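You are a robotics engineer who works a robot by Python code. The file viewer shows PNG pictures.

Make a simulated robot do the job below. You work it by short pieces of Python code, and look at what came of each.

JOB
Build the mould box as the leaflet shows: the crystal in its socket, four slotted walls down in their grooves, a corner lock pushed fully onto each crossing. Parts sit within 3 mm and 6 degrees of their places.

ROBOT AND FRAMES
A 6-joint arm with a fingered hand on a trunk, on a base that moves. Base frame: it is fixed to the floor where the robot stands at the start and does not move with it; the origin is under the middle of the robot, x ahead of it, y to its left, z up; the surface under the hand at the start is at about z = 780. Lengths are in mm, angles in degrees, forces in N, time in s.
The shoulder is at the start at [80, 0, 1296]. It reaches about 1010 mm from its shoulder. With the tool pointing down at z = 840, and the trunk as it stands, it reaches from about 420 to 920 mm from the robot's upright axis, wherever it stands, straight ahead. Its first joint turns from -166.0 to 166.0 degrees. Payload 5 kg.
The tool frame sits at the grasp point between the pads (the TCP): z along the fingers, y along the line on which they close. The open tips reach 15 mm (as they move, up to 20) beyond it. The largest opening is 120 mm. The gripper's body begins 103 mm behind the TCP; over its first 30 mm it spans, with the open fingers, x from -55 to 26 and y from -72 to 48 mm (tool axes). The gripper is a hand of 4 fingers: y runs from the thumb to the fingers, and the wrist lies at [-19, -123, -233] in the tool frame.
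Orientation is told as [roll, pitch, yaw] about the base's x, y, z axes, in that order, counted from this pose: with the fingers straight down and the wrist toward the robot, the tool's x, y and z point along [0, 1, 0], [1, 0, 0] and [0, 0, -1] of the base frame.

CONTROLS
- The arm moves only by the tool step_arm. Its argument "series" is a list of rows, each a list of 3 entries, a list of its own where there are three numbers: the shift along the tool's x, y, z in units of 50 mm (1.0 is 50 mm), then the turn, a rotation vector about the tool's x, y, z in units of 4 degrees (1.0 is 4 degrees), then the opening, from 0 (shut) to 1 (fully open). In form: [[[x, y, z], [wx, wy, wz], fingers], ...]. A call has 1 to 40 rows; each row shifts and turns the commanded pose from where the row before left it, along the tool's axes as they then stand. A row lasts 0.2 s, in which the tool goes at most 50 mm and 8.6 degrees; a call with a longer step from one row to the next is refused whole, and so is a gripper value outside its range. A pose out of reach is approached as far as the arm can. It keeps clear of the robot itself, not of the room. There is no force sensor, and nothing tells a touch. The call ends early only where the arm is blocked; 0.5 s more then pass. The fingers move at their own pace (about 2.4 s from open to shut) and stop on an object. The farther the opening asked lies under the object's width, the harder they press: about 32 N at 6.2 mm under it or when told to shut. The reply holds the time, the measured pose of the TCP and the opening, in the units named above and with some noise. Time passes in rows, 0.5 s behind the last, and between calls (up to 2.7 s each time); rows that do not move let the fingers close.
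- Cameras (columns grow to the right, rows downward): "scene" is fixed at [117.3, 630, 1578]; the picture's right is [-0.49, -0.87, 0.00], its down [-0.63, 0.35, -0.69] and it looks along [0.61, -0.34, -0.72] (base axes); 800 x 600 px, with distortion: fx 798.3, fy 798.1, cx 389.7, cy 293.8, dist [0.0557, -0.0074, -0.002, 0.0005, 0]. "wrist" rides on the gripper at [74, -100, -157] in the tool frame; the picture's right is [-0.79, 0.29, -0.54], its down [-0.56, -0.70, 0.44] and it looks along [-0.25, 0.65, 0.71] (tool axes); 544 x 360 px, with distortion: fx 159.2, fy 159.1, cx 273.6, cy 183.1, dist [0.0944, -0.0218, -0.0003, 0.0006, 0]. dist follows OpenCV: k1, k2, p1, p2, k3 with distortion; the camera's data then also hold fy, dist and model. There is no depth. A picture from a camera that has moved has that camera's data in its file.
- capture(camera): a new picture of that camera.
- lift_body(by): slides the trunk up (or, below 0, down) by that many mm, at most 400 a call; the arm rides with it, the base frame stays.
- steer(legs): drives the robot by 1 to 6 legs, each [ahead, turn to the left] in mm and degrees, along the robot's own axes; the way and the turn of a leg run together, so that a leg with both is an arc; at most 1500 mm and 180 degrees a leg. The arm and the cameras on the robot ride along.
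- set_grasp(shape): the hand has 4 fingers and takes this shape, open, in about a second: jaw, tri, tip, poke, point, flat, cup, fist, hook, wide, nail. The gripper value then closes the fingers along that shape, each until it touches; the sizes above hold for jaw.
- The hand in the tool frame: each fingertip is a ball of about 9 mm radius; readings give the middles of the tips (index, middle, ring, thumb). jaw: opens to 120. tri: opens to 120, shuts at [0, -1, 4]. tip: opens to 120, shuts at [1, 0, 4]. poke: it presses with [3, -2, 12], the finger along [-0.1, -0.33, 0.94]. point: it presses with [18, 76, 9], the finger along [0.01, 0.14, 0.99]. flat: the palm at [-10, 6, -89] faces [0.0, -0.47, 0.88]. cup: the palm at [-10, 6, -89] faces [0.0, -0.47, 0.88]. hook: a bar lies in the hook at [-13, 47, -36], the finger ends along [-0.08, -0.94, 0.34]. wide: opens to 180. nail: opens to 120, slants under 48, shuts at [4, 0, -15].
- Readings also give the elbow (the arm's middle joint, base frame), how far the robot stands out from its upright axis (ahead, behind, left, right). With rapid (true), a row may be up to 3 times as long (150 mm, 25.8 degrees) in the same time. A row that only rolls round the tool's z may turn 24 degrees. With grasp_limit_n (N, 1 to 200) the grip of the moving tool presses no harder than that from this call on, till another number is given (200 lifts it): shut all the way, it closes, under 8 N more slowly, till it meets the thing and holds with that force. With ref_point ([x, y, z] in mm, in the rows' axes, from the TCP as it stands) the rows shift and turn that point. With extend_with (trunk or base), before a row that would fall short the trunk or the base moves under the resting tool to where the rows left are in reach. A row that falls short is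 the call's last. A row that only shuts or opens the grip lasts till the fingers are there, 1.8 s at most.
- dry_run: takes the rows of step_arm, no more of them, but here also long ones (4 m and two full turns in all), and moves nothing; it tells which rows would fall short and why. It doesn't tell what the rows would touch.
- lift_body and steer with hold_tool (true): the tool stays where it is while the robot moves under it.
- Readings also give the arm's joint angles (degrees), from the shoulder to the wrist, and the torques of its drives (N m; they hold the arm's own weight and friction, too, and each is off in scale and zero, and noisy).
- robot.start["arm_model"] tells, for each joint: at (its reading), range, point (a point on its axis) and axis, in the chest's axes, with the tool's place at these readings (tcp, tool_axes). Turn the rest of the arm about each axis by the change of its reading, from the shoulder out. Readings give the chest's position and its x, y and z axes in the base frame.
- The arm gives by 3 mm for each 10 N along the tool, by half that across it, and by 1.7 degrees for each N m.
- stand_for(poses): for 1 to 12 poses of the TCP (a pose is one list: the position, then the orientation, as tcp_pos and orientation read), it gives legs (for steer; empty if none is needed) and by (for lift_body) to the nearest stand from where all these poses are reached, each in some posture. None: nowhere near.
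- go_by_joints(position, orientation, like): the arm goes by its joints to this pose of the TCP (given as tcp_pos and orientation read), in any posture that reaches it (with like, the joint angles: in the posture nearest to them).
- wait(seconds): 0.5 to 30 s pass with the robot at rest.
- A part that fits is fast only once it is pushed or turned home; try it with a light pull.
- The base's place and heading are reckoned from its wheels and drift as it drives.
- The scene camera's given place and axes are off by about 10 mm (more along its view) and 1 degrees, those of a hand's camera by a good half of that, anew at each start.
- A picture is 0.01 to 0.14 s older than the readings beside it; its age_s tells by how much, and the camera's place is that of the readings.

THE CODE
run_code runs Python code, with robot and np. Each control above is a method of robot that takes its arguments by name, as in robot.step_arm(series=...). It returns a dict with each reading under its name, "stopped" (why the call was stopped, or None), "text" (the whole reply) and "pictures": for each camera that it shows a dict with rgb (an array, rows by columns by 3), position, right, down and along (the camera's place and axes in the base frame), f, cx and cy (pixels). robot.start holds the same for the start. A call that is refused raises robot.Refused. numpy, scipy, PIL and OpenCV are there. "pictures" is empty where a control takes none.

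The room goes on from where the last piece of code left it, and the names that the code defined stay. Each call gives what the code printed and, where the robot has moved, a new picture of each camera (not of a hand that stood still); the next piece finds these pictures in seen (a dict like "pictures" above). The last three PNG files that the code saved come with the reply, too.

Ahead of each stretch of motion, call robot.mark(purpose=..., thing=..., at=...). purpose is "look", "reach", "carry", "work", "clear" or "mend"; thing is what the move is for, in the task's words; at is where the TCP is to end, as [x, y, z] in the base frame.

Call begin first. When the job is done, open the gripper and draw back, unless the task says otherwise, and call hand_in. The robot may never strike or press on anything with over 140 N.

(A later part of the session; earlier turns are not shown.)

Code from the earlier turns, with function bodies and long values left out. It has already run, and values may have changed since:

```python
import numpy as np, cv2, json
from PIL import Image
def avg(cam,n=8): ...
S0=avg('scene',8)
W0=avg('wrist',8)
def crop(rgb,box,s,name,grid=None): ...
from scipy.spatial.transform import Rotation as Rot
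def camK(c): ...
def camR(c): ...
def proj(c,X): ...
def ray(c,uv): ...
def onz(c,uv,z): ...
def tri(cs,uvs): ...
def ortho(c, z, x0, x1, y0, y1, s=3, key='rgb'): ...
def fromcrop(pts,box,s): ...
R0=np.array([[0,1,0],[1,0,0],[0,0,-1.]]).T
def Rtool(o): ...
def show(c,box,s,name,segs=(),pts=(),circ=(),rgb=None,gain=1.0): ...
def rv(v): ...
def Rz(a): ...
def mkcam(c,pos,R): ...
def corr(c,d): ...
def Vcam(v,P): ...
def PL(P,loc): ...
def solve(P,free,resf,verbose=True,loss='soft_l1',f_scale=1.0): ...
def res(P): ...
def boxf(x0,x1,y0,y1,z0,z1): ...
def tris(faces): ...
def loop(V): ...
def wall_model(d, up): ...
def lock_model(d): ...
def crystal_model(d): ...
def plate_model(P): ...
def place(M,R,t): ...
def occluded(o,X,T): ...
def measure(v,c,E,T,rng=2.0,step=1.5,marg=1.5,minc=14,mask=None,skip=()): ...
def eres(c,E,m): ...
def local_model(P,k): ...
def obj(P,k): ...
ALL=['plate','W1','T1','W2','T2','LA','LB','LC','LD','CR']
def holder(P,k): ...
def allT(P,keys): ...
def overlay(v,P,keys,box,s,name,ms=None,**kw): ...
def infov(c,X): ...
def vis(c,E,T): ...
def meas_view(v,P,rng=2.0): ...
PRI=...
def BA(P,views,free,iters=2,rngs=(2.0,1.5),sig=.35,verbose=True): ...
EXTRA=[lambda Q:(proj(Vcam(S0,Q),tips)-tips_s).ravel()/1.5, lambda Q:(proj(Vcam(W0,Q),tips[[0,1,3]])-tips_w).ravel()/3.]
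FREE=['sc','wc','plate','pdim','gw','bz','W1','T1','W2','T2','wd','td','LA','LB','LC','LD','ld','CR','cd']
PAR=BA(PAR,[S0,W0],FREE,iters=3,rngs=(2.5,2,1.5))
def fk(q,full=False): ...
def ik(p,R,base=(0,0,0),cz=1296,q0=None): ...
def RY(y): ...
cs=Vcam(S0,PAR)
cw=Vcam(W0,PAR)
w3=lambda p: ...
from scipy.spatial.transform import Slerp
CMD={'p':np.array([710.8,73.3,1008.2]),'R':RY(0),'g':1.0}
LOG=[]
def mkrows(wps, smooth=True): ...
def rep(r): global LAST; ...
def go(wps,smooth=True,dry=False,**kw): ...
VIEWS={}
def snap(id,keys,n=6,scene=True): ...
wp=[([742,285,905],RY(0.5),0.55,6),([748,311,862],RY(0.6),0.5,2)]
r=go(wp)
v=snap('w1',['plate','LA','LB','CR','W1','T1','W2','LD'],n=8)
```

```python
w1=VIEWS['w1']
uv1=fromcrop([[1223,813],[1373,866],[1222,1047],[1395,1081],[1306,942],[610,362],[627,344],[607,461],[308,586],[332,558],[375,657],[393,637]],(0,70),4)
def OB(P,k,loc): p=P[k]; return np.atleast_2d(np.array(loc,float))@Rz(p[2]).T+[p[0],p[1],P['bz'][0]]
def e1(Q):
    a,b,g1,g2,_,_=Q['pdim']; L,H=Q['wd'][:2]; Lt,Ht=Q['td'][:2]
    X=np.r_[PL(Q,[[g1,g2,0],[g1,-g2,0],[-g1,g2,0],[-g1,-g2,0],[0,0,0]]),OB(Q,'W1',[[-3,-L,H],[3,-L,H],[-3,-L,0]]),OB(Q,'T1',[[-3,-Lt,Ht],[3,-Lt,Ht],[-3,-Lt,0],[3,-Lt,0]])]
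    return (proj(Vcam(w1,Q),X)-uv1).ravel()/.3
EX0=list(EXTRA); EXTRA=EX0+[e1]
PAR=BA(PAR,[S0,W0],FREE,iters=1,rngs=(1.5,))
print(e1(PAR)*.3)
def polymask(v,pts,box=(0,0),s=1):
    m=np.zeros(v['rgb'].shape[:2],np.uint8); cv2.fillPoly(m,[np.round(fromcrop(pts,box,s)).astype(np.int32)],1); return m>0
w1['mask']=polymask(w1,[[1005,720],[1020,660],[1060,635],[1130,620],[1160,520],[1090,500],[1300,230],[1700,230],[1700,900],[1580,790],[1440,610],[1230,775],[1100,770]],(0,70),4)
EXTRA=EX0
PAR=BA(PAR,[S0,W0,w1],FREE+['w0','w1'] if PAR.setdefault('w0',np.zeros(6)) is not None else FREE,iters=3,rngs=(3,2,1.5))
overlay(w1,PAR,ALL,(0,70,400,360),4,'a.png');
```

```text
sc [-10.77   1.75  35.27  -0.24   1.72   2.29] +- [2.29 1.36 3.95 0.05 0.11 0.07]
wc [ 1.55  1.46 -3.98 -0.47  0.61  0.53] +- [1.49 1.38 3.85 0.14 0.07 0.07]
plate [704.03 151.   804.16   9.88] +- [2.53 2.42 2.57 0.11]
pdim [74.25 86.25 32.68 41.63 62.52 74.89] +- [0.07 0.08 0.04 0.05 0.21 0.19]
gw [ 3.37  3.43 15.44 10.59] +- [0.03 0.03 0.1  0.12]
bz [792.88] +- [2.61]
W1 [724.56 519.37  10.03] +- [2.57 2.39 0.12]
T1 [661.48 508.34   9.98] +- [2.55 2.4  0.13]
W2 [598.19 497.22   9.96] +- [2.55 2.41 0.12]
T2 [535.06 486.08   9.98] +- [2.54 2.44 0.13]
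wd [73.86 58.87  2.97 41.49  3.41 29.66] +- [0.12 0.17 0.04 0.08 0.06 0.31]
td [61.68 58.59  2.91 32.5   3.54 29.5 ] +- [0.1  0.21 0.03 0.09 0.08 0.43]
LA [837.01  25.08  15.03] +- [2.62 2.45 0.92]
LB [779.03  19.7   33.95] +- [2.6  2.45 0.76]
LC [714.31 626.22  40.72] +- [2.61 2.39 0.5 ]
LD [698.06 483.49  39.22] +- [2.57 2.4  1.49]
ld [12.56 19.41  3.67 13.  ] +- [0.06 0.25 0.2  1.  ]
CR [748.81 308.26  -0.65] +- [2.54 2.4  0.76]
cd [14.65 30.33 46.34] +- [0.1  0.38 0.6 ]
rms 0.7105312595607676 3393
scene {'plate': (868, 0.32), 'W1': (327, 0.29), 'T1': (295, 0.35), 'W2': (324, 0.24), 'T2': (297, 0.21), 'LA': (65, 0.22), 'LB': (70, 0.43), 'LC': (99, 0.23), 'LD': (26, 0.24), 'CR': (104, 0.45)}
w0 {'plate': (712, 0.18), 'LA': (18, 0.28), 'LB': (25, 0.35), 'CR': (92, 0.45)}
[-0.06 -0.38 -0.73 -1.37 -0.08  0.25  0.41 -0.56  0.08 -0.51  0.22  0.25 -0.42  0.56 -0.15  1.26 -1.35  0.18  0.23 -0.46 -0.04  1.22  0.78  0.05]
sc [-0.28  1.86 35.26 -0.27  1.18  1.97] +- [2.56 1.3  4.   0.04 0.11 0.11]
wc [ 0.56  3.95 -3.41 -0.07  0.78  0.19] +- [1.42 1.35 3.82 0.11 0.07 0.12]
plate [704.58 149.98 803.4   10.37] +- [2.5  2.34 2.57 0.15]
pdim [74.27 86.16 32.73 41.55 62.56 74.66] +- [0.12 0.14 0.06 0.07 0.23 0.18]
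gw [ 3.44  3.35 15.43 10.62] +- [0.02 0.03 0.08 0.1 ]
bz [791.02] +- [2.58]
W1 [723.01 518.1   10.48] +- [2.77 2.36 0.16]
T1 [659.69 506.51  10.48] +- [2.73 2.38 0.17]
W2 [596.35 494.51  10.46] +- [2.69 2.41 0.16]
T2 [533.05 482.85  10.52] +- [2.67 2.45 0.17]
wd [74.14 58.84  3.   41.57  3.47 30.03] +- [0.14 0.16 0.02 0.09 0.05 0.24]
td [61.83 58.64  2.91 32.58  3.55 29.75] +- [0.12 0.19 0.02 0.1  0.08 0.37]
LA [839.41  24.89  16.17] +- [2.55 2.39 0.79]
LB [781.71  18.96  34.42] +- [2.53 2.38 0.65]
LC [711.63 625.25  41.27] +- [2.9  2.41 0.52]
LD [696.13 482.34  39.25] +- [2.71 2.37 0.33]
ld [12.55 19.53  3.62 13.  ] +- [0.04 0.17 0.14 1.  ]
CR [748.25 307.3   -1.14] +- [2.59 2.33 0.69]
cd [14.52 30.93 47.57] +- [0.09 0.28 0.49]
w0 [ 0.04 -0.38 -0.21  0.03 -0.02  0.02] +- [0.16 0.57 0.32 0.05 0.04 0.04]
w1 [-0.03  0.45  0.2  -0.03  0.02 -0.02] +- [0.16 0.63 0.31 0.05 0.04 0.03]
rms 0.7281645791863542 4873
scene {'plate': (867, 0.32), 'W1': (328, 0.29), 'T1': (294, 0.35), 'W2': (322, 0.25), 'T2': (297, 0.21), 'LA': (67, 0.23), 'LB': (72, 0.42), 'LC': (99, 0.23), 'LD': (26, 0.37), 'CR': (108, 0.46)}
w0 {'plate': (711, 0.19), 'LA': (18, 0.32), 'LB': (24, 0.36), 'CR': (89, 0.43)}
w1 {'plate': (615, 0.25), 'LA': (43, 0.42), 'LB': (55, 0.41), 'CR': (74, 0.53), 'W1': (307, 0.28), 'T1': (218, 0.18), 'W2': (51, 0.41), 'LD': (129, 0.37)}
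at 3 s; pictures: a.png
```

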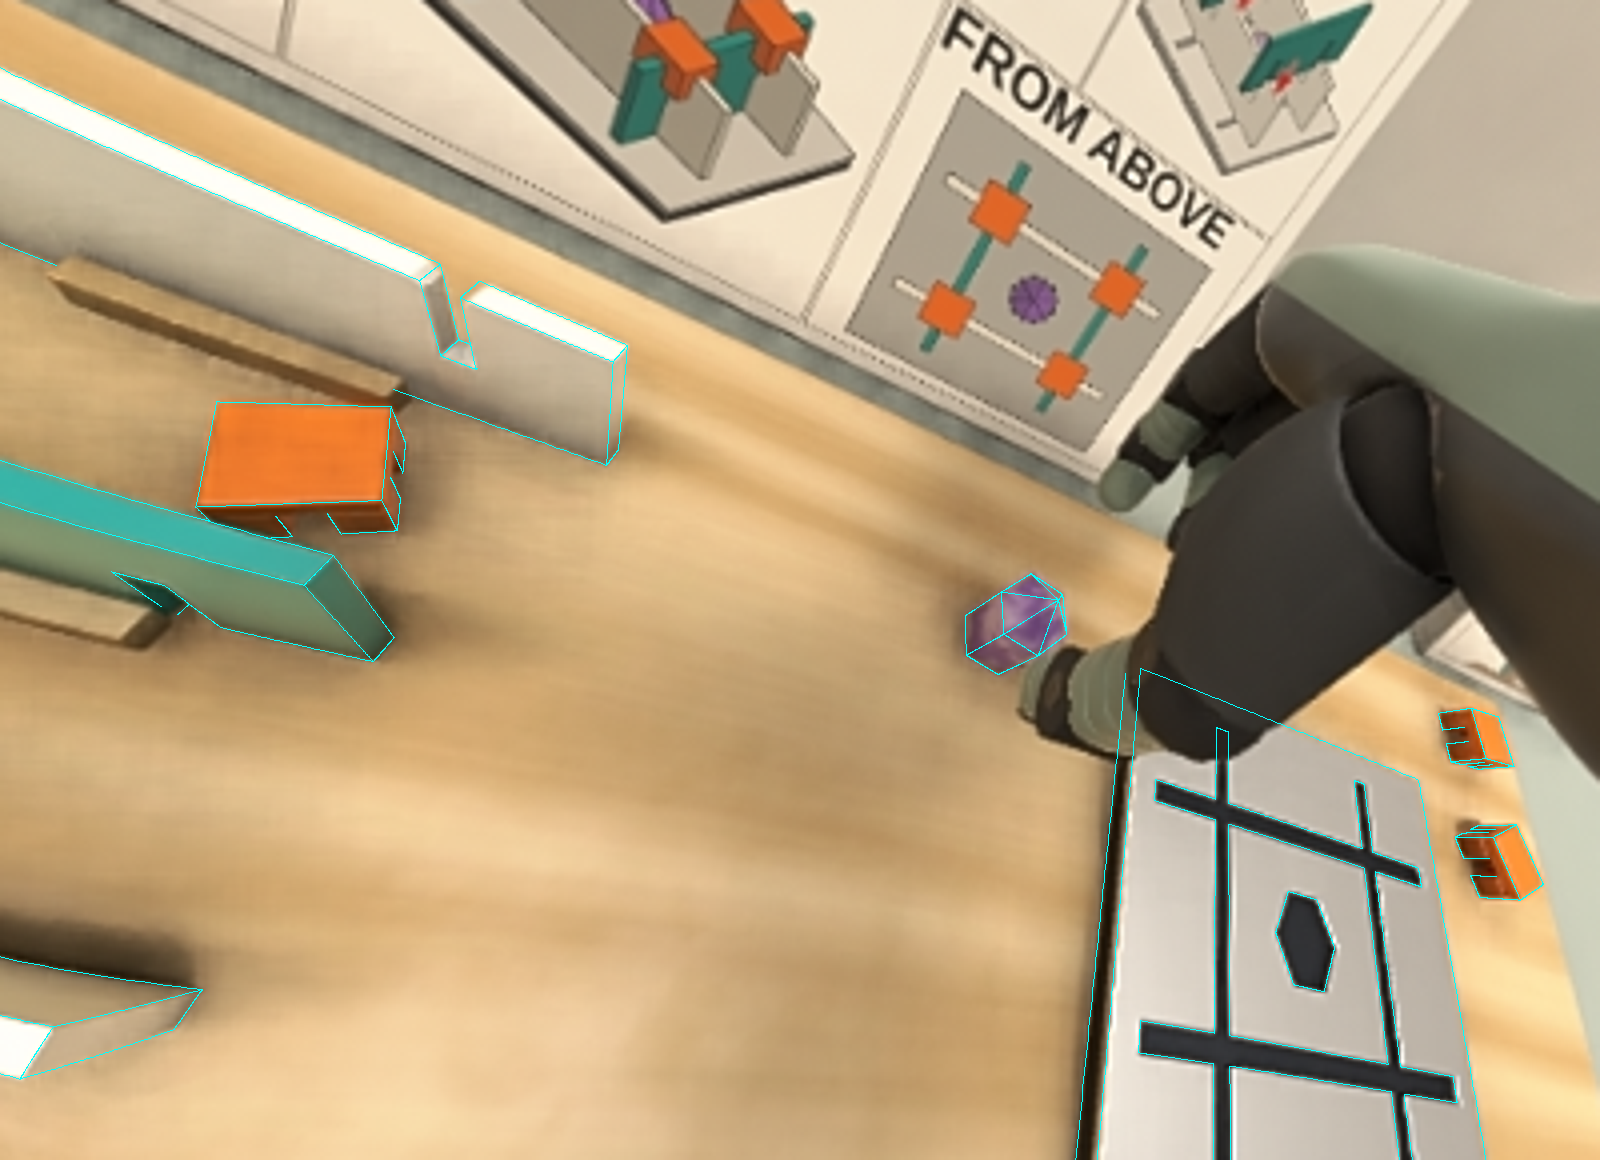

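```python
def tipsw(rd,cmd=None):
    if cmd is None: return np.array(rd['tcp_pos'])+np.array(rd['fingertips'])@Rtool(rd['orientation']).T
    return cmd['p']+np.array(rd['fingertips'])@cmd['R'].T
t1=tipsw(w1['rd'],w1['cmd']); t0_=tipsw(W0['rd'])
a=show(Vcam(S0,PAR),(480,70,600,190),7,None,circ=[(t,9) for t in t0_],gain=1.4)
b=show(Vcam(w1['S'],PAR),(300,215,420,335),7,None,circ=[(t,9) for t in t1[[0,3]]],gain=1.4)
def hcat(ims,name):
    W=sum(i.width for i in ims);H=max(i.height for i in ims);o=Image.new('RGB',(W,H));x=0
    for i in ims: o.paste(i,(x,0));x+=i.width
    o.save(name)
hcat([a,b],'a.png')
a=show(Vcam(W0,PAR),(230,150,320,300),7,None,circ=[(t,9) for t in t0_],gain=1.4)
b=show(Vcam(w1,PAR),(230,150,320,300),7,None,circ=[(t,9) for t in t1[[0,3]]],gain=1.4)
hcat([a,b],'b.png')
for w in (W0,w1):
    cm=w.get('cmd',{'p':np.array([710.8,73.3,1008.2]),'R':RY(0)})
    print(cm['R'].T@(w['position']-cm['p']),(cm['R'].T@camR(w)).ravel().round(4).tolist())
```

```text
[  73.9 -100.1 -155.9] [-0.7895, -0.5597, -0.2519, 0.2886, -0.7007, 0.6525, -0.5417, 0.4425, 0.7147]
[  72.93  -98.24 -157.9 ] [-0.7906, -0.558, -0.2521, 0.2868, -0.7013, 0.6526, -0.541, 0.4437, 0.7145]
at 3 s; pictures: a.png, b.png
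```

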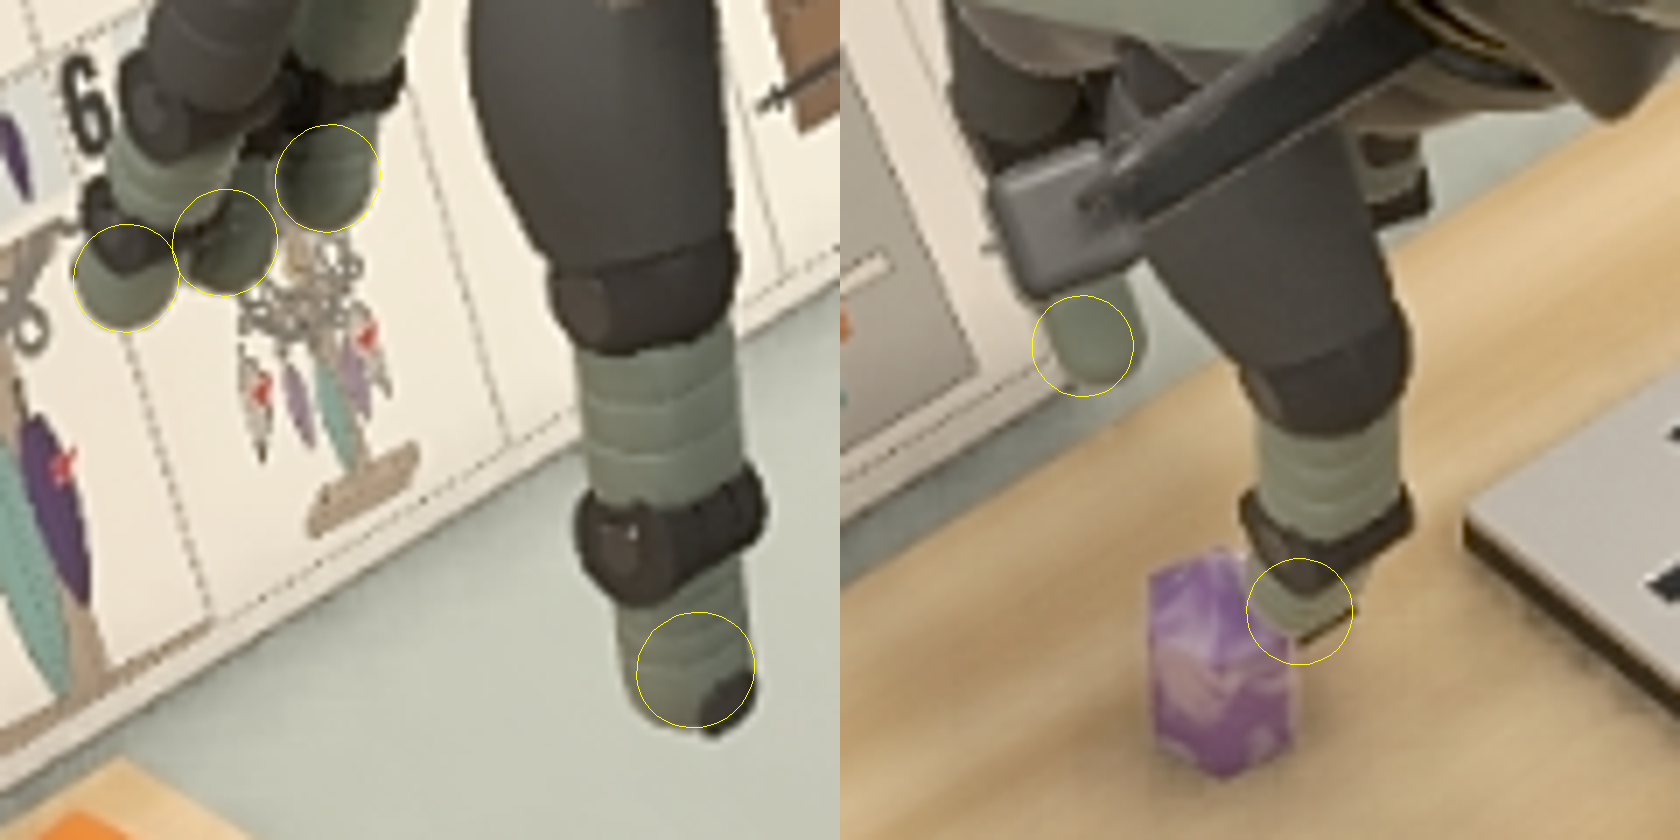

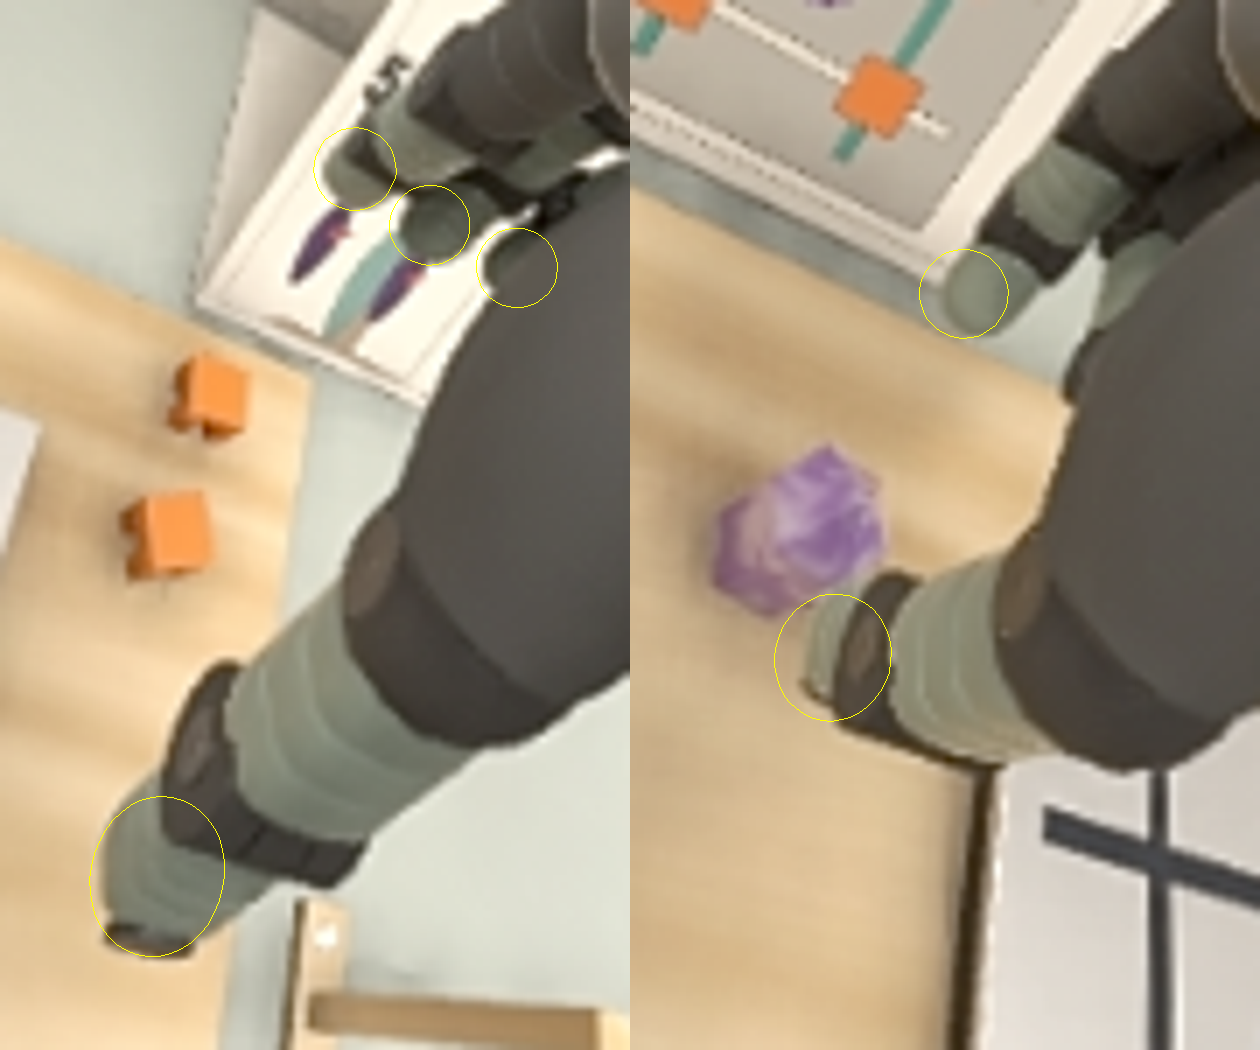

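```python
def BA(P,views,free,iters=2,rngs=(2.0,1.5),sig=.35,verbose=True,vsig=(.6,.08)):
    for it in range(iters):
        for v in views: meas_view(v,P,rngs[min(it,len(rngs)-1)])
        def res(Q):
            out=[]; cache={}
            for v in views:
                c=Vcam(v,Q)
                for k,m in v['m'].items():
                    if len(m)==0: continue
                    if k not in cache: cache[k]=obj(Q,k)[0]
                    r=eres(c,cache[k],m)/(sig*v.get('sig',1)*(1 if k=='plate' else 1.5))
                    out.append(.6*np.sign(r)*np.sqrt(2*(np.sqrt(1+r*r)-1)))
                if v.get('id') in free: out.append(Q[v['id']]/np.repeat(vsig,3))
            for k,(m,s) in PRI.items():
                if k in free: out.append((Q[k]-m)/s)
            for f in EXTRA: out.append(f(Q))
            return np.concatenate(out)
        P=solve(P,free,res,verbose=verbose and it==iters-1,loss='linear')
    if verbose:
        for v in views:
            c=Vcam(v,P); print(v.get('id','scene'),{k:(len(m),round(float(np.sqrt(np.mean(eres(c,obj(P,k)[0],m)**2))),2)) for k,m in v['m'].items() if len(m)})
    return P
PRI['bz']=([790.],[10.]); PRI['sc']=(np.zeros(6),[10,10,25,1,1,1])
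ts0=fromcrop([[127,281],[224,245],[327,180]],(480,70),7); ts1=fromcrop([[258,341]],(300,215),7)
tw0=fromcrop([[360,170],[435,226]],(230,150),7); tw1=fromcrop([[345,296]],(230,150),7)
EXTRA=[lambda Q:(proj(Vcam(S0,Q),t0_[:3])-ts0).ravel()/1.3,lambda Q:(proj(Vcam(S0,Q),t1[:1])-ts1).ravel()/1.,
       lambda Q:(proj(Vcam(W0,Q),t0_[:2])-tw0).ravel()/1.,lambda Q:(proj(Vcam(w1,Q),t1[:1])-tw1).ravel()/1.]
PAR=BA(PAR,[S0,W0,w1],FREE+['w0','w1'],iters=1,rngs=(1.5,))
print([f(PAR) for f in EXTRA])
```

```text
sc [-1.7   3.33 29.36 -0.26  1.19  1.94] +- [2.94 1.39 3.54 0.07 0.15 0.14]
wc [-1.2   3.05 -7.42 -0.1   0.78  0.15] +- [0.96 1.   3.39 0.15 0.1  0.15]
plate [702.1  152.45 805.08  10.4 ] +- [2.39 1.66 2.61 0.19]
pdim [74.46 86.4  32.79 41.66 62.69 74.85] +- [0.23 0.27 0.11 0.14 0.37 0.32]
gw [ 3.45  3.36 15.46 10.57] +- [0.04 0.05 0.13 0.15]
bz [792.3] +- [2.64]
W1 [720.52 521.4   10.51] +- [2.64 1.52 0.2 ]
T1 [657.08 509.74  10.51] +- [2.56 1.55 0.21]
W2 [593.59 497.71  10.48] +- [2.5  1.61 0.21]
T2 [530.16 485.99  10.55] +- [2.46 1.7  0.21]
wd [74.33 59.05  3.   41.69  3.46 30.11] +- [0.25 0.27 0.04 0.16 0.08 0.38]
td [61.97 58.84  2.92 32.65  3.56 29.83] +- [0.21 0.31 0.04 0.16 0.12 0.57]
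LA [837.52  26.87  16.2 ] +- [2.66 1.88 1.24]
LB [779.65  20.9   34.39] +- [2.57 1.89 1.  ]
LC [708.99 628.8   41.31] +- [2.8  1.65 0.81]
LD [693.57 485.5   39.26] +- [2.56 1.52 0.5 ]
ld [12.57 19.71  3.65 13.  ] +- [0.07 0.27 0.2  1.  ]
CR [745.85 310.13  -1.14] +- [2.48 1.49 1.01]
cd [14.53 31.27 47.85] +- [0.14 0.44 0.71]
w0 [ 0.33 -0.47 -0.46  0.02 -0.01  0.01] +- [0.56 0.52 0.52 0.07 0.07 0.07]
w1 [-0.34  0.52  0.41 -0.02  0.02 -0.01] +- [0.56 0.52 0.52 0.07 0.07 0.07]
rms 0.3364198509205282 4871
scene {'plate': (867, 0.32), 'W1': (328, 0.29), 'T1': (294, 0.33), 'W2': (323, 0.25), 'T2': (297, 0.21), 'LA': (66, 0.24), 'LB': (71, 0.38), 'LC': (99, 0.23), 'LD': (26, 0.35), 'CR': (108, 0.46)}
w0 {'plate': (711, 0.19), 'LA': (18, 0.31), 'LB': (24, 0.35), 'CR': (89, 0.44)}
w1 {'plate': (615, 0.25), 'LA': (43, 0.44), 'LB': (55, 0.39), 'CR': (74, 0.54), 'W1': (305, 0.27), 'T1': (221, 0.2), 'W2': (51, 0.39), 'LD': (128, 0.36)}
[array([ 0.18, -0.27,  0.3 , -0.18,  0.22, -0.04]), array([-0.97, -0.22]), array([ 0.03,  0.58, -0.22,  0.45]), array([-0.27,  0.04])]
at 3 s; pictures: none, as the robot has not moved
```

```python
robot.mark(purpose='reach',thing='crystal',at=[746,310,817])
r=go([([746.2,309.8,845],RY(-1.1),0.42,1),([746.2,309.8,817],None,0.36,2)])
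v=snap('w2',['plate','LA','LB','CR','W1','T1','W2','LD'],n=6); v['occ']=ALL
t2=tipsw(v['rd'],v['cmd'])
overlay(v,PAR,ALL,(0,70,420,360),3,'a.png')
a=overlay(v,PAR,['CR'],(240,170,320,260),10,None,circ=[(t,9) for t in t2[[0,3]]],gain=1.3)
b=overlay(v['S'],PAR,['CR'],(315,255,405,345),10,None,circ=[(t,9) for t in t2[[0,3]]],gain=1.3)
hcat([a,b],'b.png')
```

```text
t 4.4 stopped None tcp [747.0, 310.6, 817.0] [0.0, 0.0, -0.9] err [0.8 0.8 0. ] [0.  0.  0.2] width 44.7
   tips [[-0.3, 29.3, 3.7], [-10.8, -4.5, -55.2], [-32.3, -8.3, -65.0], [-0.1, -31.2, 2.6]] q [-28.2, 37.6, 0.0, 67.8, -17.8, -72.9, 29.4] tau [0.97, 26.91, 2.18, 8.1, -0.67, 1.21, -0.02] chest [0.1, 0.7, 1295.8]
at 4 s; pictures: scene, wrist, a.png, b.png
```

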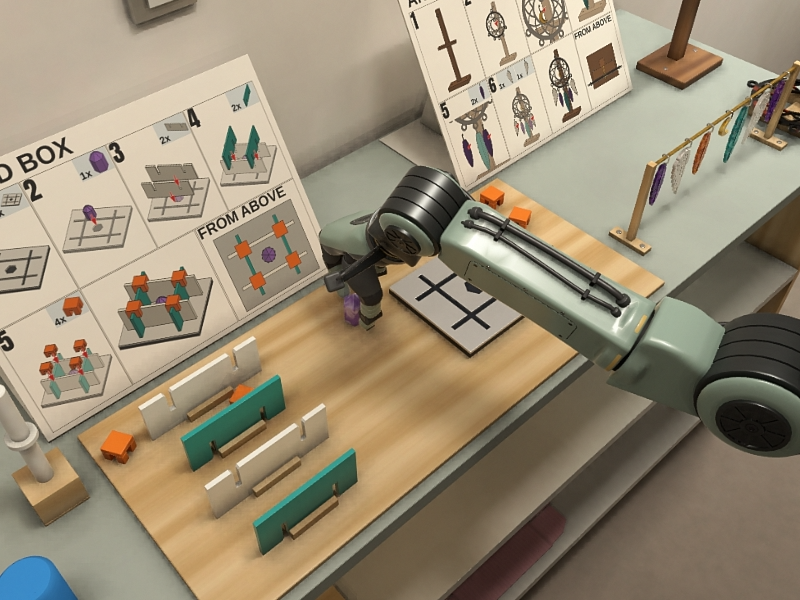

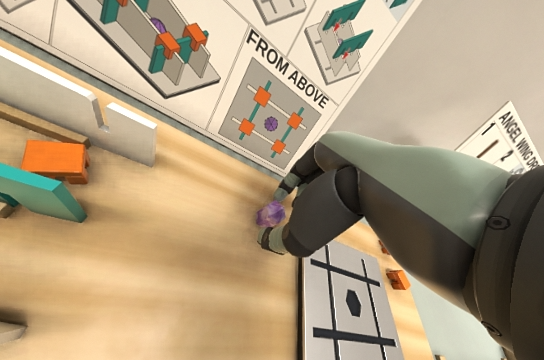

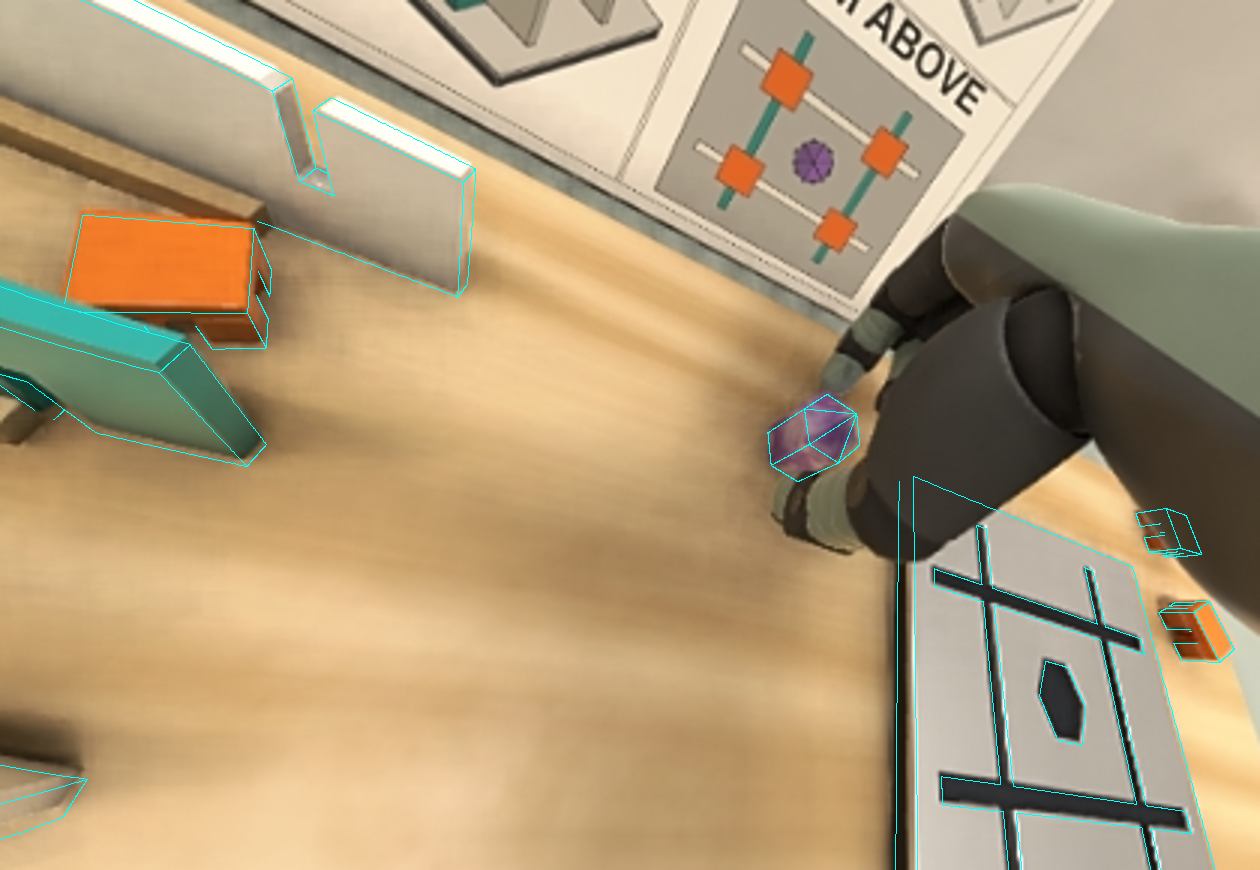

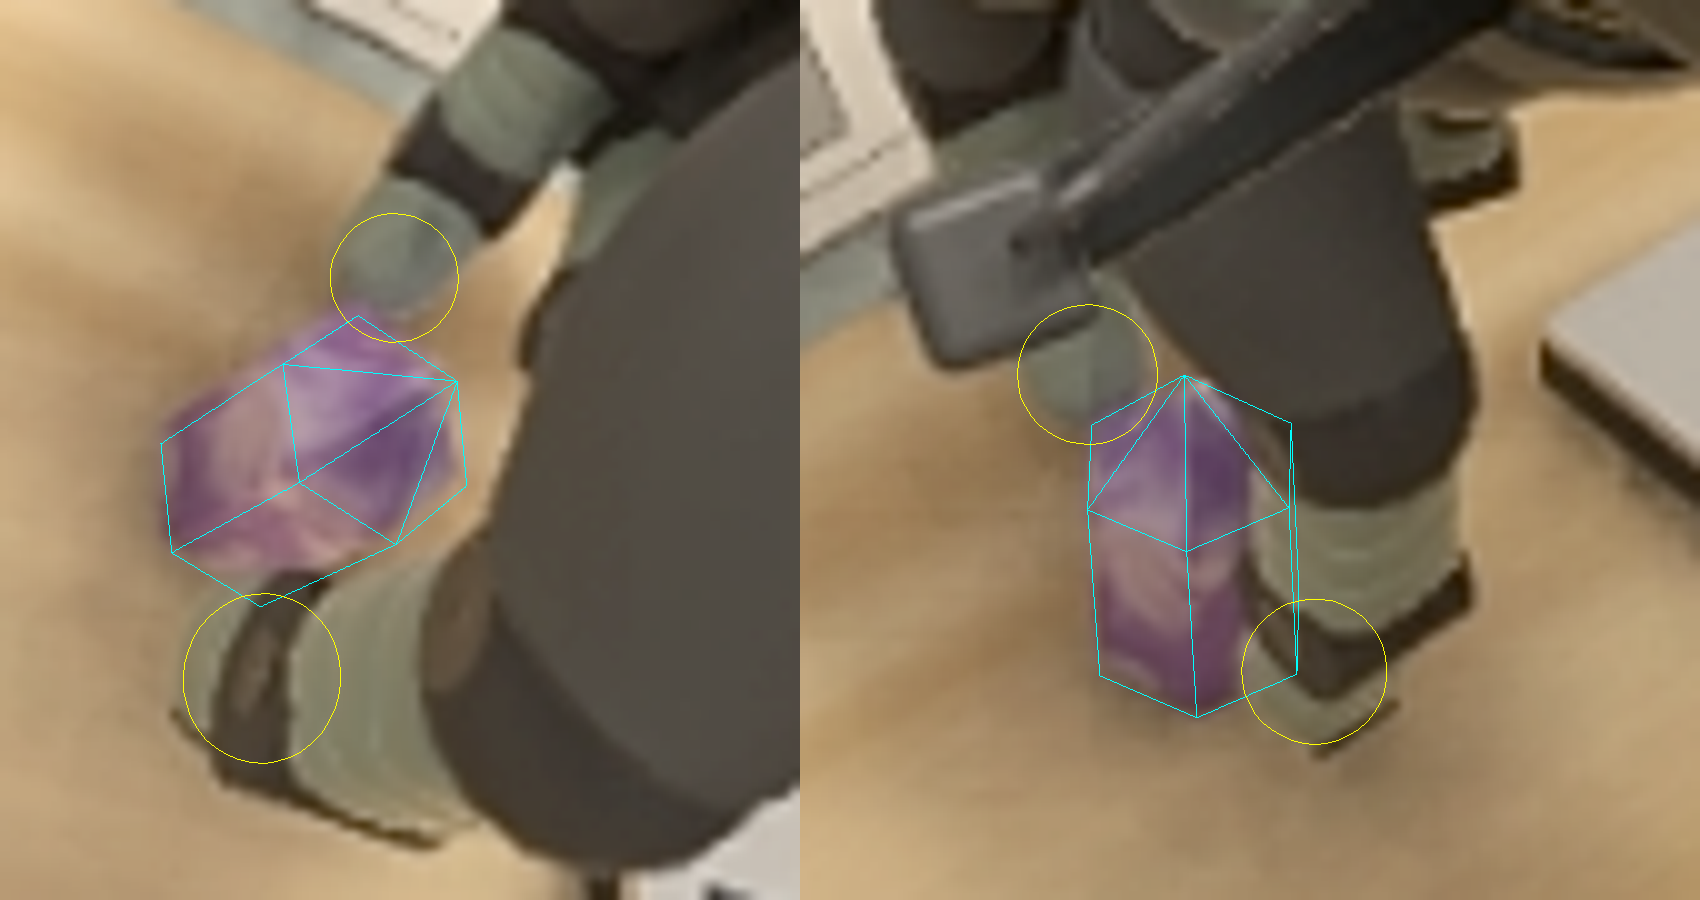

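```python
def grip(g,n=1,**kw):
    r=robot.step_arm(series=[[[0,0,0],[0,0,0],g]]*n,**kw); CMD['g']=g; rep(r); return r
r=grip(0.0,grasp_limit_n=15)
v=snap('w3',['plate','LB','W1','T1','W2','LD'],n=6); v['occ']=ALL
if 20<r['gripper_width']<30:
    robot.mark(purpose='carry',thing='crystal',at=[702,152.5,825])
    r=go([([746.2,309.8,848],None,None,2),([738,280,858],RY(1),None,1),([706,168,856],RY(10),None,4),([702.1,152.5,842],RY(10.4),None,2)])
    v=snap('w4',['plate','LA','LB'],n=8); v['occ']=['plate','LA','LB']
    a=show(VIEWS['w3'],(240,170,320,260),10,None,gain=1.3); b=show(v,(240,170,320,260),10,None,gain=1.3); hcat([a,b],'a.png')
    overlay(v,PAR,['plate','LA','LB'],(170,130,370,330),6,'b.png')
    overlay(v['S'],PAR,['plate','LA','LB'],(380,190,570,360),6,'c.png')
```

```text
t 5.9 stopped None tcp [746.9, 310.5, 817.0] [0.0, 0.0, -0.9] err [0.7 0.7 0. ] [0.  0.  0.2] width 27.2
   tips [[1.6, 19.7, 5.8], [-11.5, -4.1, -58.1], [-32.0, -7.5, -67.5], [-0.3, -23.1, 3.0]] q [-28.2, 37.5, 0.0, 67.9, -17.8, -72.9, 29.4] tau [0.17, 27.52, 1.85, 8.01, -0.61, 1.02, -0.06] chest [0.2, 0.7, 1295.8]
t 8.3 stopped None tcp [701.4, 153.5, 843.7] [0.0, -0.2, 10.5] err [-0.7  1.   1.7] [ 0.04 -0.2   0.1 ] width 25.0
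   tips [[2.2, 20.4, 5.1], [-11.5, -2.8, -69.3], [-33.1, -4.8, -78.6], [-0.3, -23.1, 3.0]] q [-12.3, 24.1, 0.0, 95.7, -1.0, -82.8, 1.6] tau [0.47, 21.75, 1.96, 7.78, -0.18, 1.24, 0.03] chest [0.1, 0.5, 1295.8]
at 8 s; pictures: scene, wrist, a.png, b.png, c.png
```

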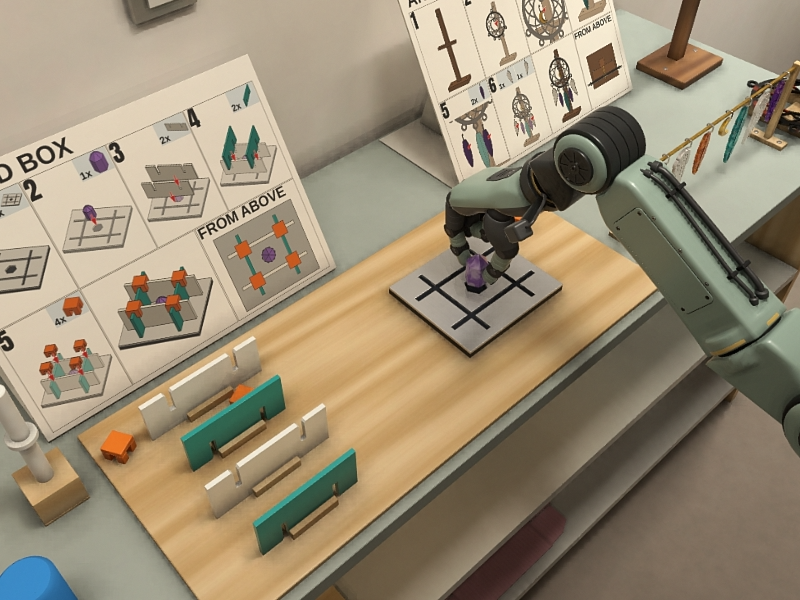

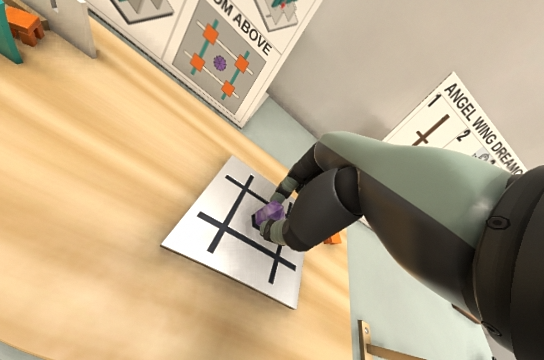

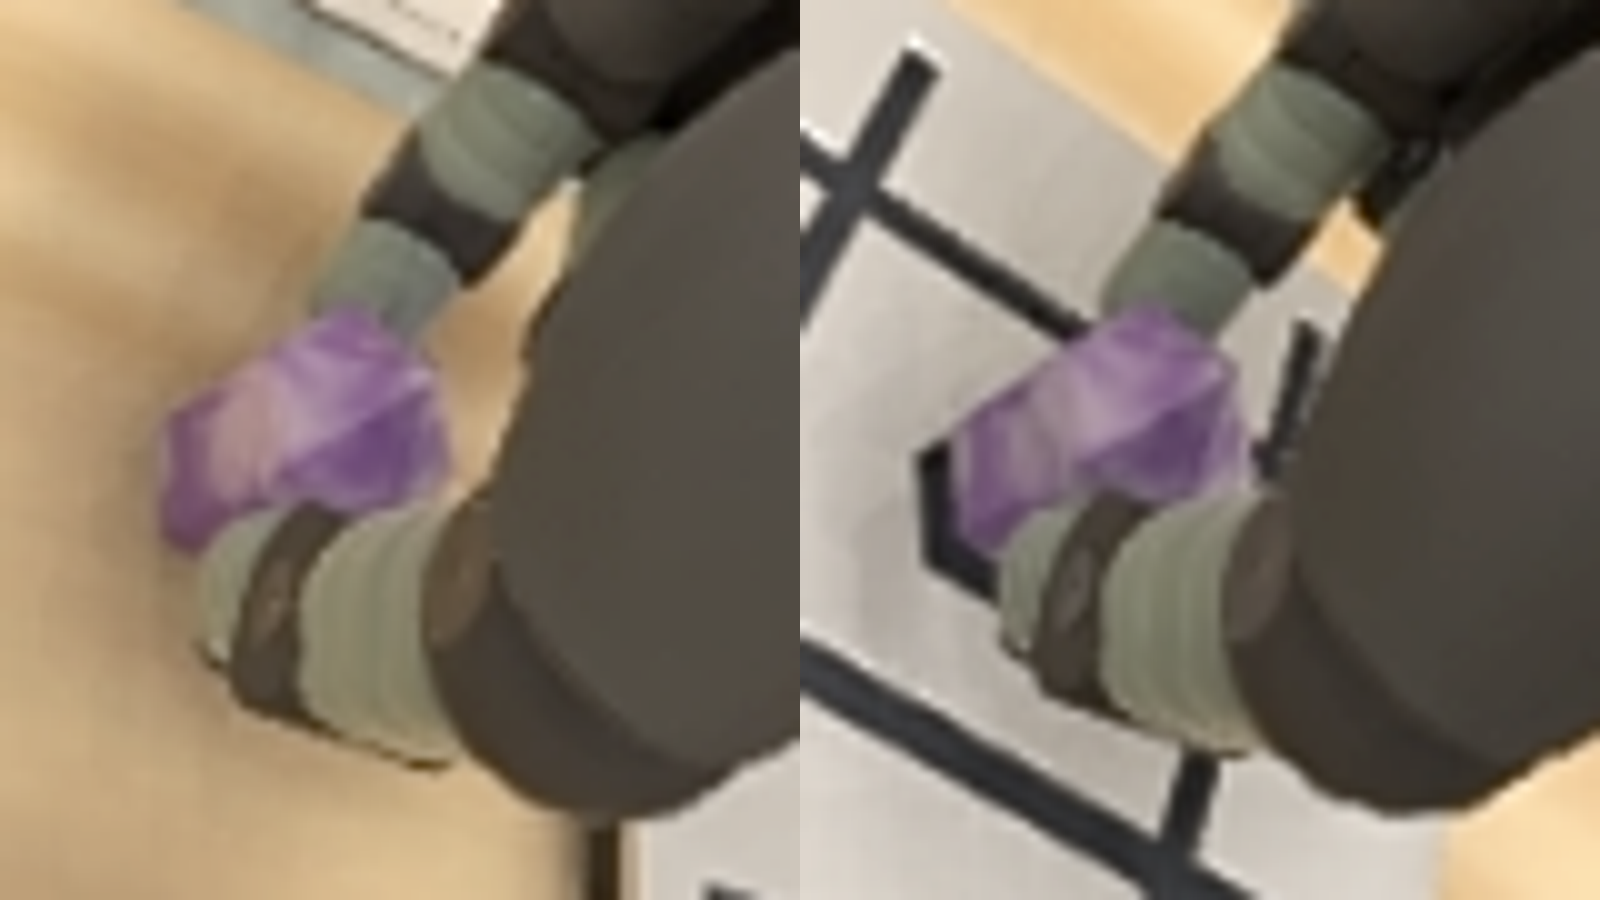

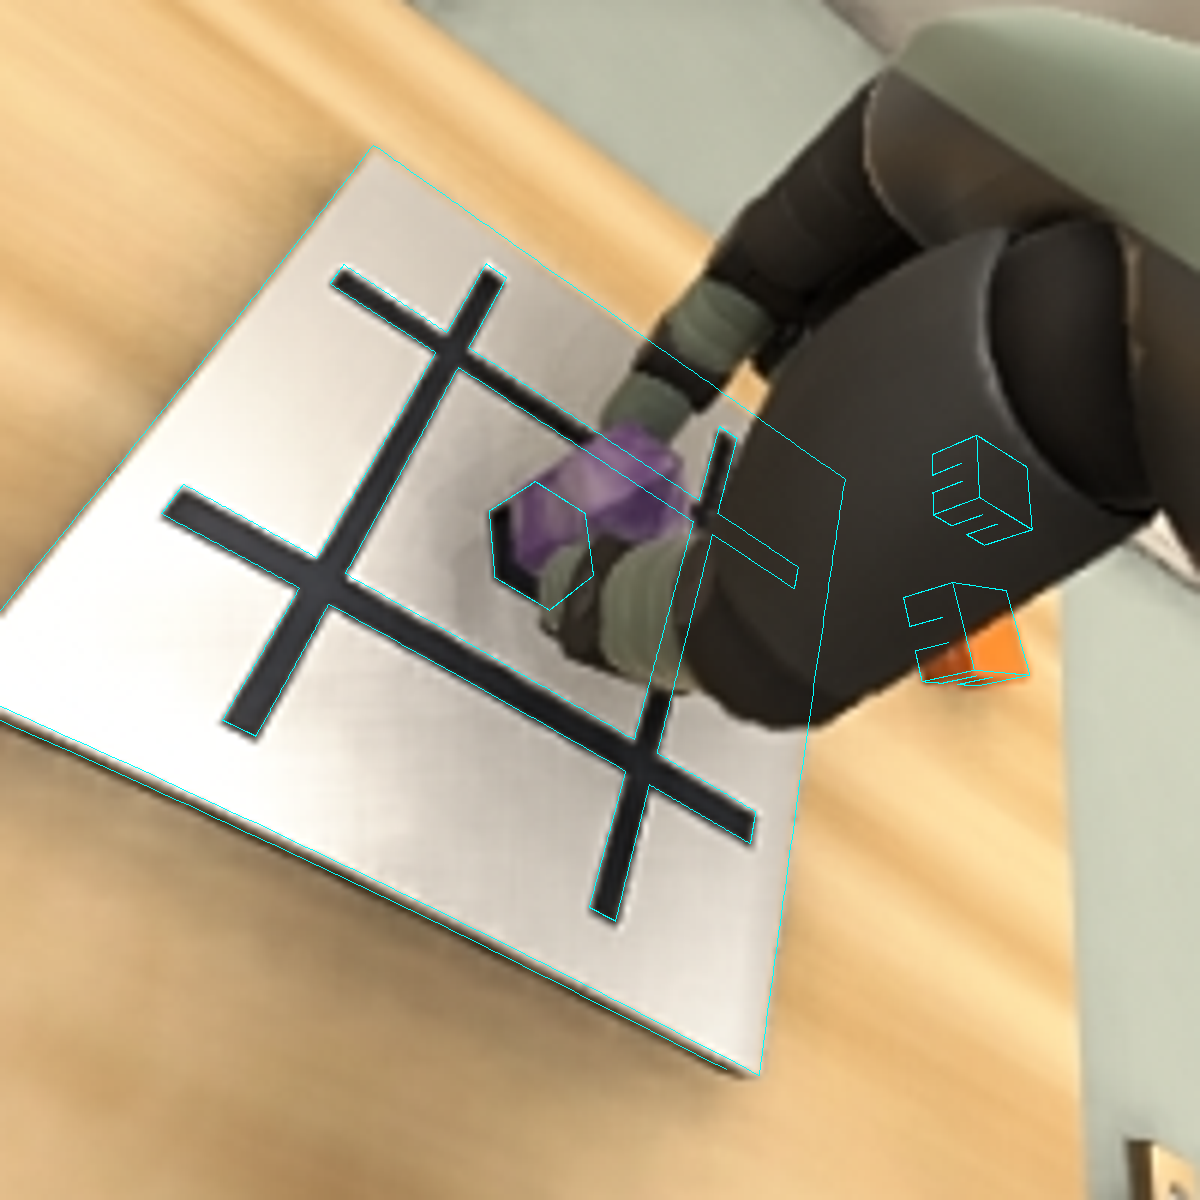

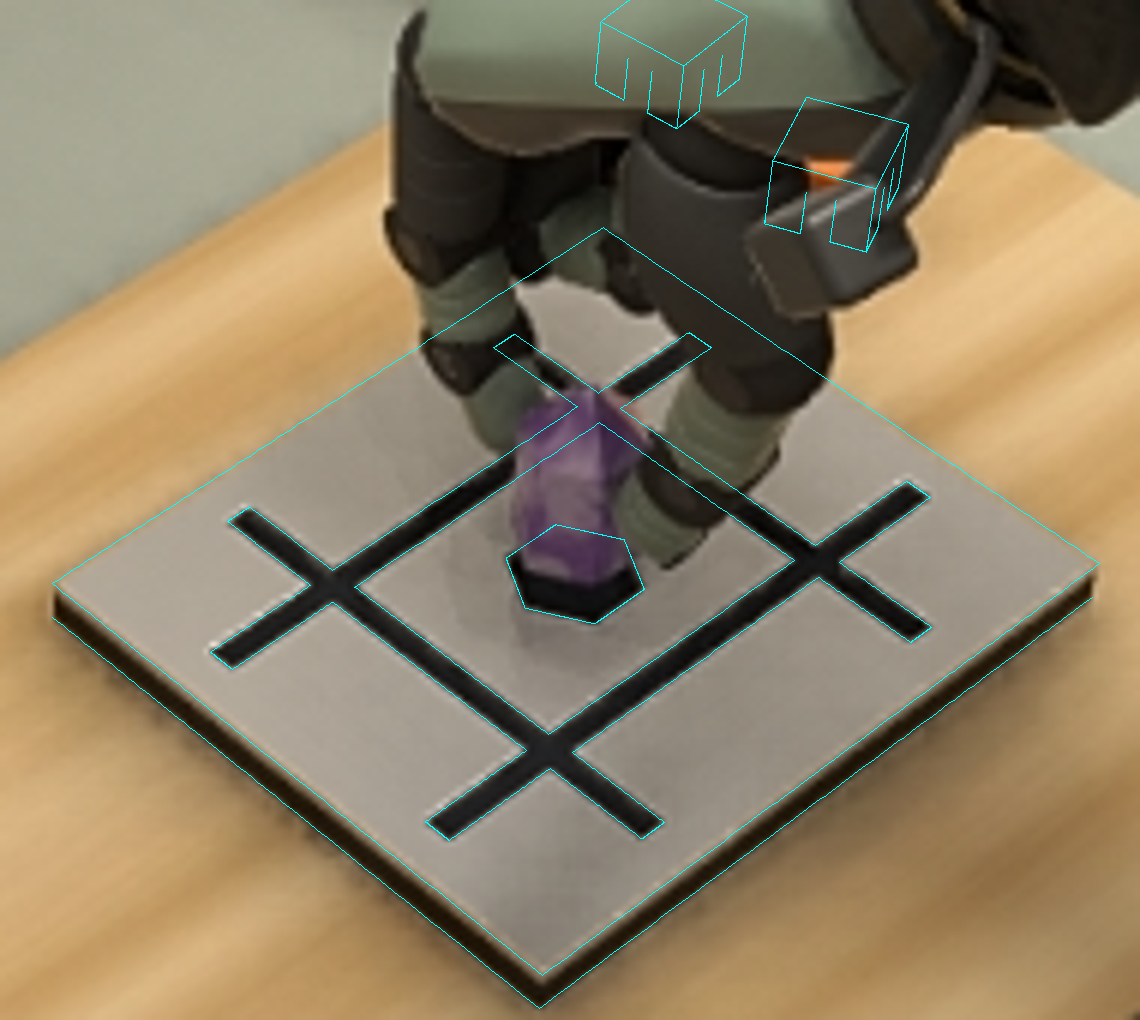

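```python
w2,w3,w4=VIEWS['w2'],VIEWS['w3'],VIEWS['w4']
HANDP=[[254,240],[256,222],[268,198],[283,172],[318,130],[345,127],[400,140],[470,145],[544,160],[544,360],[500,360],[462,305],[395,262],[362,224],[330,243],[303,260],[280,258],[258,252]]
hm=polymask(w2,HANDP)
for w in (w2,w3,w4): w['mask']=hm
w2['keys']=['plate','LB','W1','T1','W2','LD']; w4['keys']=['plate','W1','T1','LD']; w4['occ']=['plate','W1','T1','LD']
w4['mask']=hm|polymask(w4,[[252,208],[275,196],[290,215],[262,232]])
PAR=BA(PAR,[S0,W0,w1,w2,w4],FREE+['w0','w1','w2','w4'],iters=2,rngs=(2.5,1.5))
def held(P,k,x): return place(local_model(P,k),Rz(x[5])@rv([x[3],x[4],0]),x[:3])
def fit_held(P,k,x0,views,prior=(3,3,3,4,4,4),rngs=(2.5,1.5,1.2),occ=(),skip=(),verbose=True,minc=14):
    x0=np.array(x0,float); Q={'x':x0.copy()}
    To=[obj(P,o)[1] for o in occ]
    cs=[Vcam(v,P) for v,_ in views]
    for it,rng in enumerate(rngs):
        E,T=held(P,k,Q['x']); T=np.concatenate([T]+To)
        ms=[measure(v,c,E,T,rng=rng,mask=m,step=1.0,marg=1.3,skip=skip,minc=minc) for (v,m),c in zip(views,cs)]
        def res(Q):
            E=held(P,k,Q['x'])[0]; r=np.concatenate([eres(c,E,m) for c,m in zip(cs,ms)])/.35
            return np.r_[.6*np.sign(r)*np.sqrt(2*(np.sqrt(1+r*r)-1)),(Q['x']-x0)/prior]
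        Q=solve(Q,['x'],res,verbose=verbose and it==len(rngs)-1,loss='linear')
    E=held(P,k,Q['x'])[0]
    if verbose: print([(len(m),round(float(np.sqrt(np.mean(eres(c,E,m)**2))),2)) for c,m in zip(cs,ms) if len(m)])
    return Q['x'],ms
def ovh(v,P,k,x,box,s,ms=None,occ=(),**kw):
    c=Vcam(v,P); E,T=held(P,k,x); T=np.concatenate([T]+[obj(P,o)[1] for o in occ])
    return show(c,box,s,None,segs=vis(c,E,T),pts=[] if ms is None else list(ms[:,2:4]),**kw)
mw=polymask(w4,[[985,600],[1010,515],[1090,475],[1290,475],[1290,900],[985,900]],(240-80,170),10)
msn=polymask(w4['S'],[[605,520],[625,460],[655,425],[800,400],[800,600],[640,600]],(380,190),6)
x,ms=fit_held(PAR,'CR',[702,152.5,817.5,0,0,10.4],[(w4,mw),(w4['S'],msn)])
print('plate',PAR['plate'])
hcat([ovh(w4,PAR,'CR',x,(245,190,295,240),16,ms[0],gain=1.3),ovh(w4['S'],PAR,'CR',x,(452,248,502,298),16,ms[1],gain=1.3)],'a.png')
```

```text
sc [-1.54  2.96 29.72 -0.28  1.16  1.97] +- [2.59 1.22 3.28 0.06 0.13 0.12]
wc [-0.44  3.46 -3.34 -0.12  0.8   0.19] +- [0.86 0.9  2.68 0.11 0.08 0.12]
plate [705.22 150.42 801.21  10.37] +- [1.85 1.27 1.9  0.16]
pdim [74.79 86.69 32.93 41.87 63.07 75.2 ] +- [0.18 0.2  0.08 0.1  0.25 0.24]
gw [ 3.48  3.37 15.53 10.82] +- [0.03 0.04 0.11 0.12]
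bz [788.19] +- [1.93]
W1 [724.06 521.04  10.44] +- [2.06 1.4  0.18]
T1 [660.31 509.33  10.43] +- [2.04 1.42 0.19]
W2 [596.44 497.23  10.45] +- [2.03 1.48 0.18]
T2 [532.69 485.46  10.52] +- [2.04 1.55 0.19]
wd [74.66 59.39  3.02 41.94  3.5  30.18] +- [0.19 0.2  0.03 0.13 0.06 0.26]
td [62.26 59.12  2.94 32.87  3.55 29.92] +- [0.17 0.25 0.03 0.14 0.11 0.53]
LA [841.24  24.24  15.96] +- [2.   1.37 1.19]
LB [783.02  18.34  34.38] +- [1.96 1.38 0.84]
LC [712.51 629.03  41.23] +- [2.22 1.54 0.81]
LD [696.96 484.98  39.01] +- [2.01 1.38 0.3 ]
ld [12.66 19.95  3.83 13.  ] +- [0.05 0.18 0.13 1.  ]
CR [749.36 308.75  -0.95] +- [1.88 1.24 1.01]
cd [14.6  31.51 47.96] +- [0.13 0.42 0.69]
w0 [ 0.5  -0.54 -0.61  0.04  0.   -0.01] +- [0.51 0.48 0.46 0.06 0.07 0.06]
w1 [-0.94 -0.05  0.6  -0.01  0.02 -0.  ] +- [0.38 0.39 0.37 0.05 0.05 0.05]
w2 [ 0.67  1.09  0.03  0.03 -0.08 -0.  ] +- [0.4  0.39 0.37 0.06 0.05 0.05]
w4 [-0.23 -0.45 -0.05 -0.06  0.08  0.01] +- [0.4  0.47 0.36 0.06 0.06 0.05]
rms 0.3571717531586237 7075
scene {'plate': (868, 0.33), 'W1': (329, 0.29), 'T1': (294, 0.34), 'W2': (325, 0.27), 'T2': (298, 0.21), 'LA': (70, 0.24), 'LB': (72, 0.45), 'LC': (98, 0.24), 'LD': (26, 0.32), 'CR': (108, 0.46)}
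w0 {'plate': (712, 0.2), 'LA': (18, 0.3), 'LB': (24, 0.36), 'CR': (87, 0.41)}
w1 {'plate': (617, 0.25), 'LA': (43, 0.45), 'LB': (55, 0.38), 'CR': (75, 0.54), 'W1': (306, 0.28), 'T1': (221, 0.21), 'W2': (50, 0.41), 'LD': (128, 0.4)}
w2 {'plate': (679, 0.21), 'LB': (67, 0.33), 'W1': (290, 0.27), 'T1': (123, 0.23), 'W2': (28, 0.39), 'LD': (156, 0.33)}
w4 {'plate': (614, 0.46), 'W1': (79, 0.38), 'T1': (52, 0.28), 'LD': (93, 0.33)}
x [703.87 152.61 814.54   0.03  -0.08   8.9 ] +- [0.34 0.25 0.43 0.36 0.44 0.66]
rms 0.4696033463864834 243
[(106, 0.34), (131, 0.33)]
plate [705.22 150.42 801.21  10.37]
at 8 s; pictures: a.png
```

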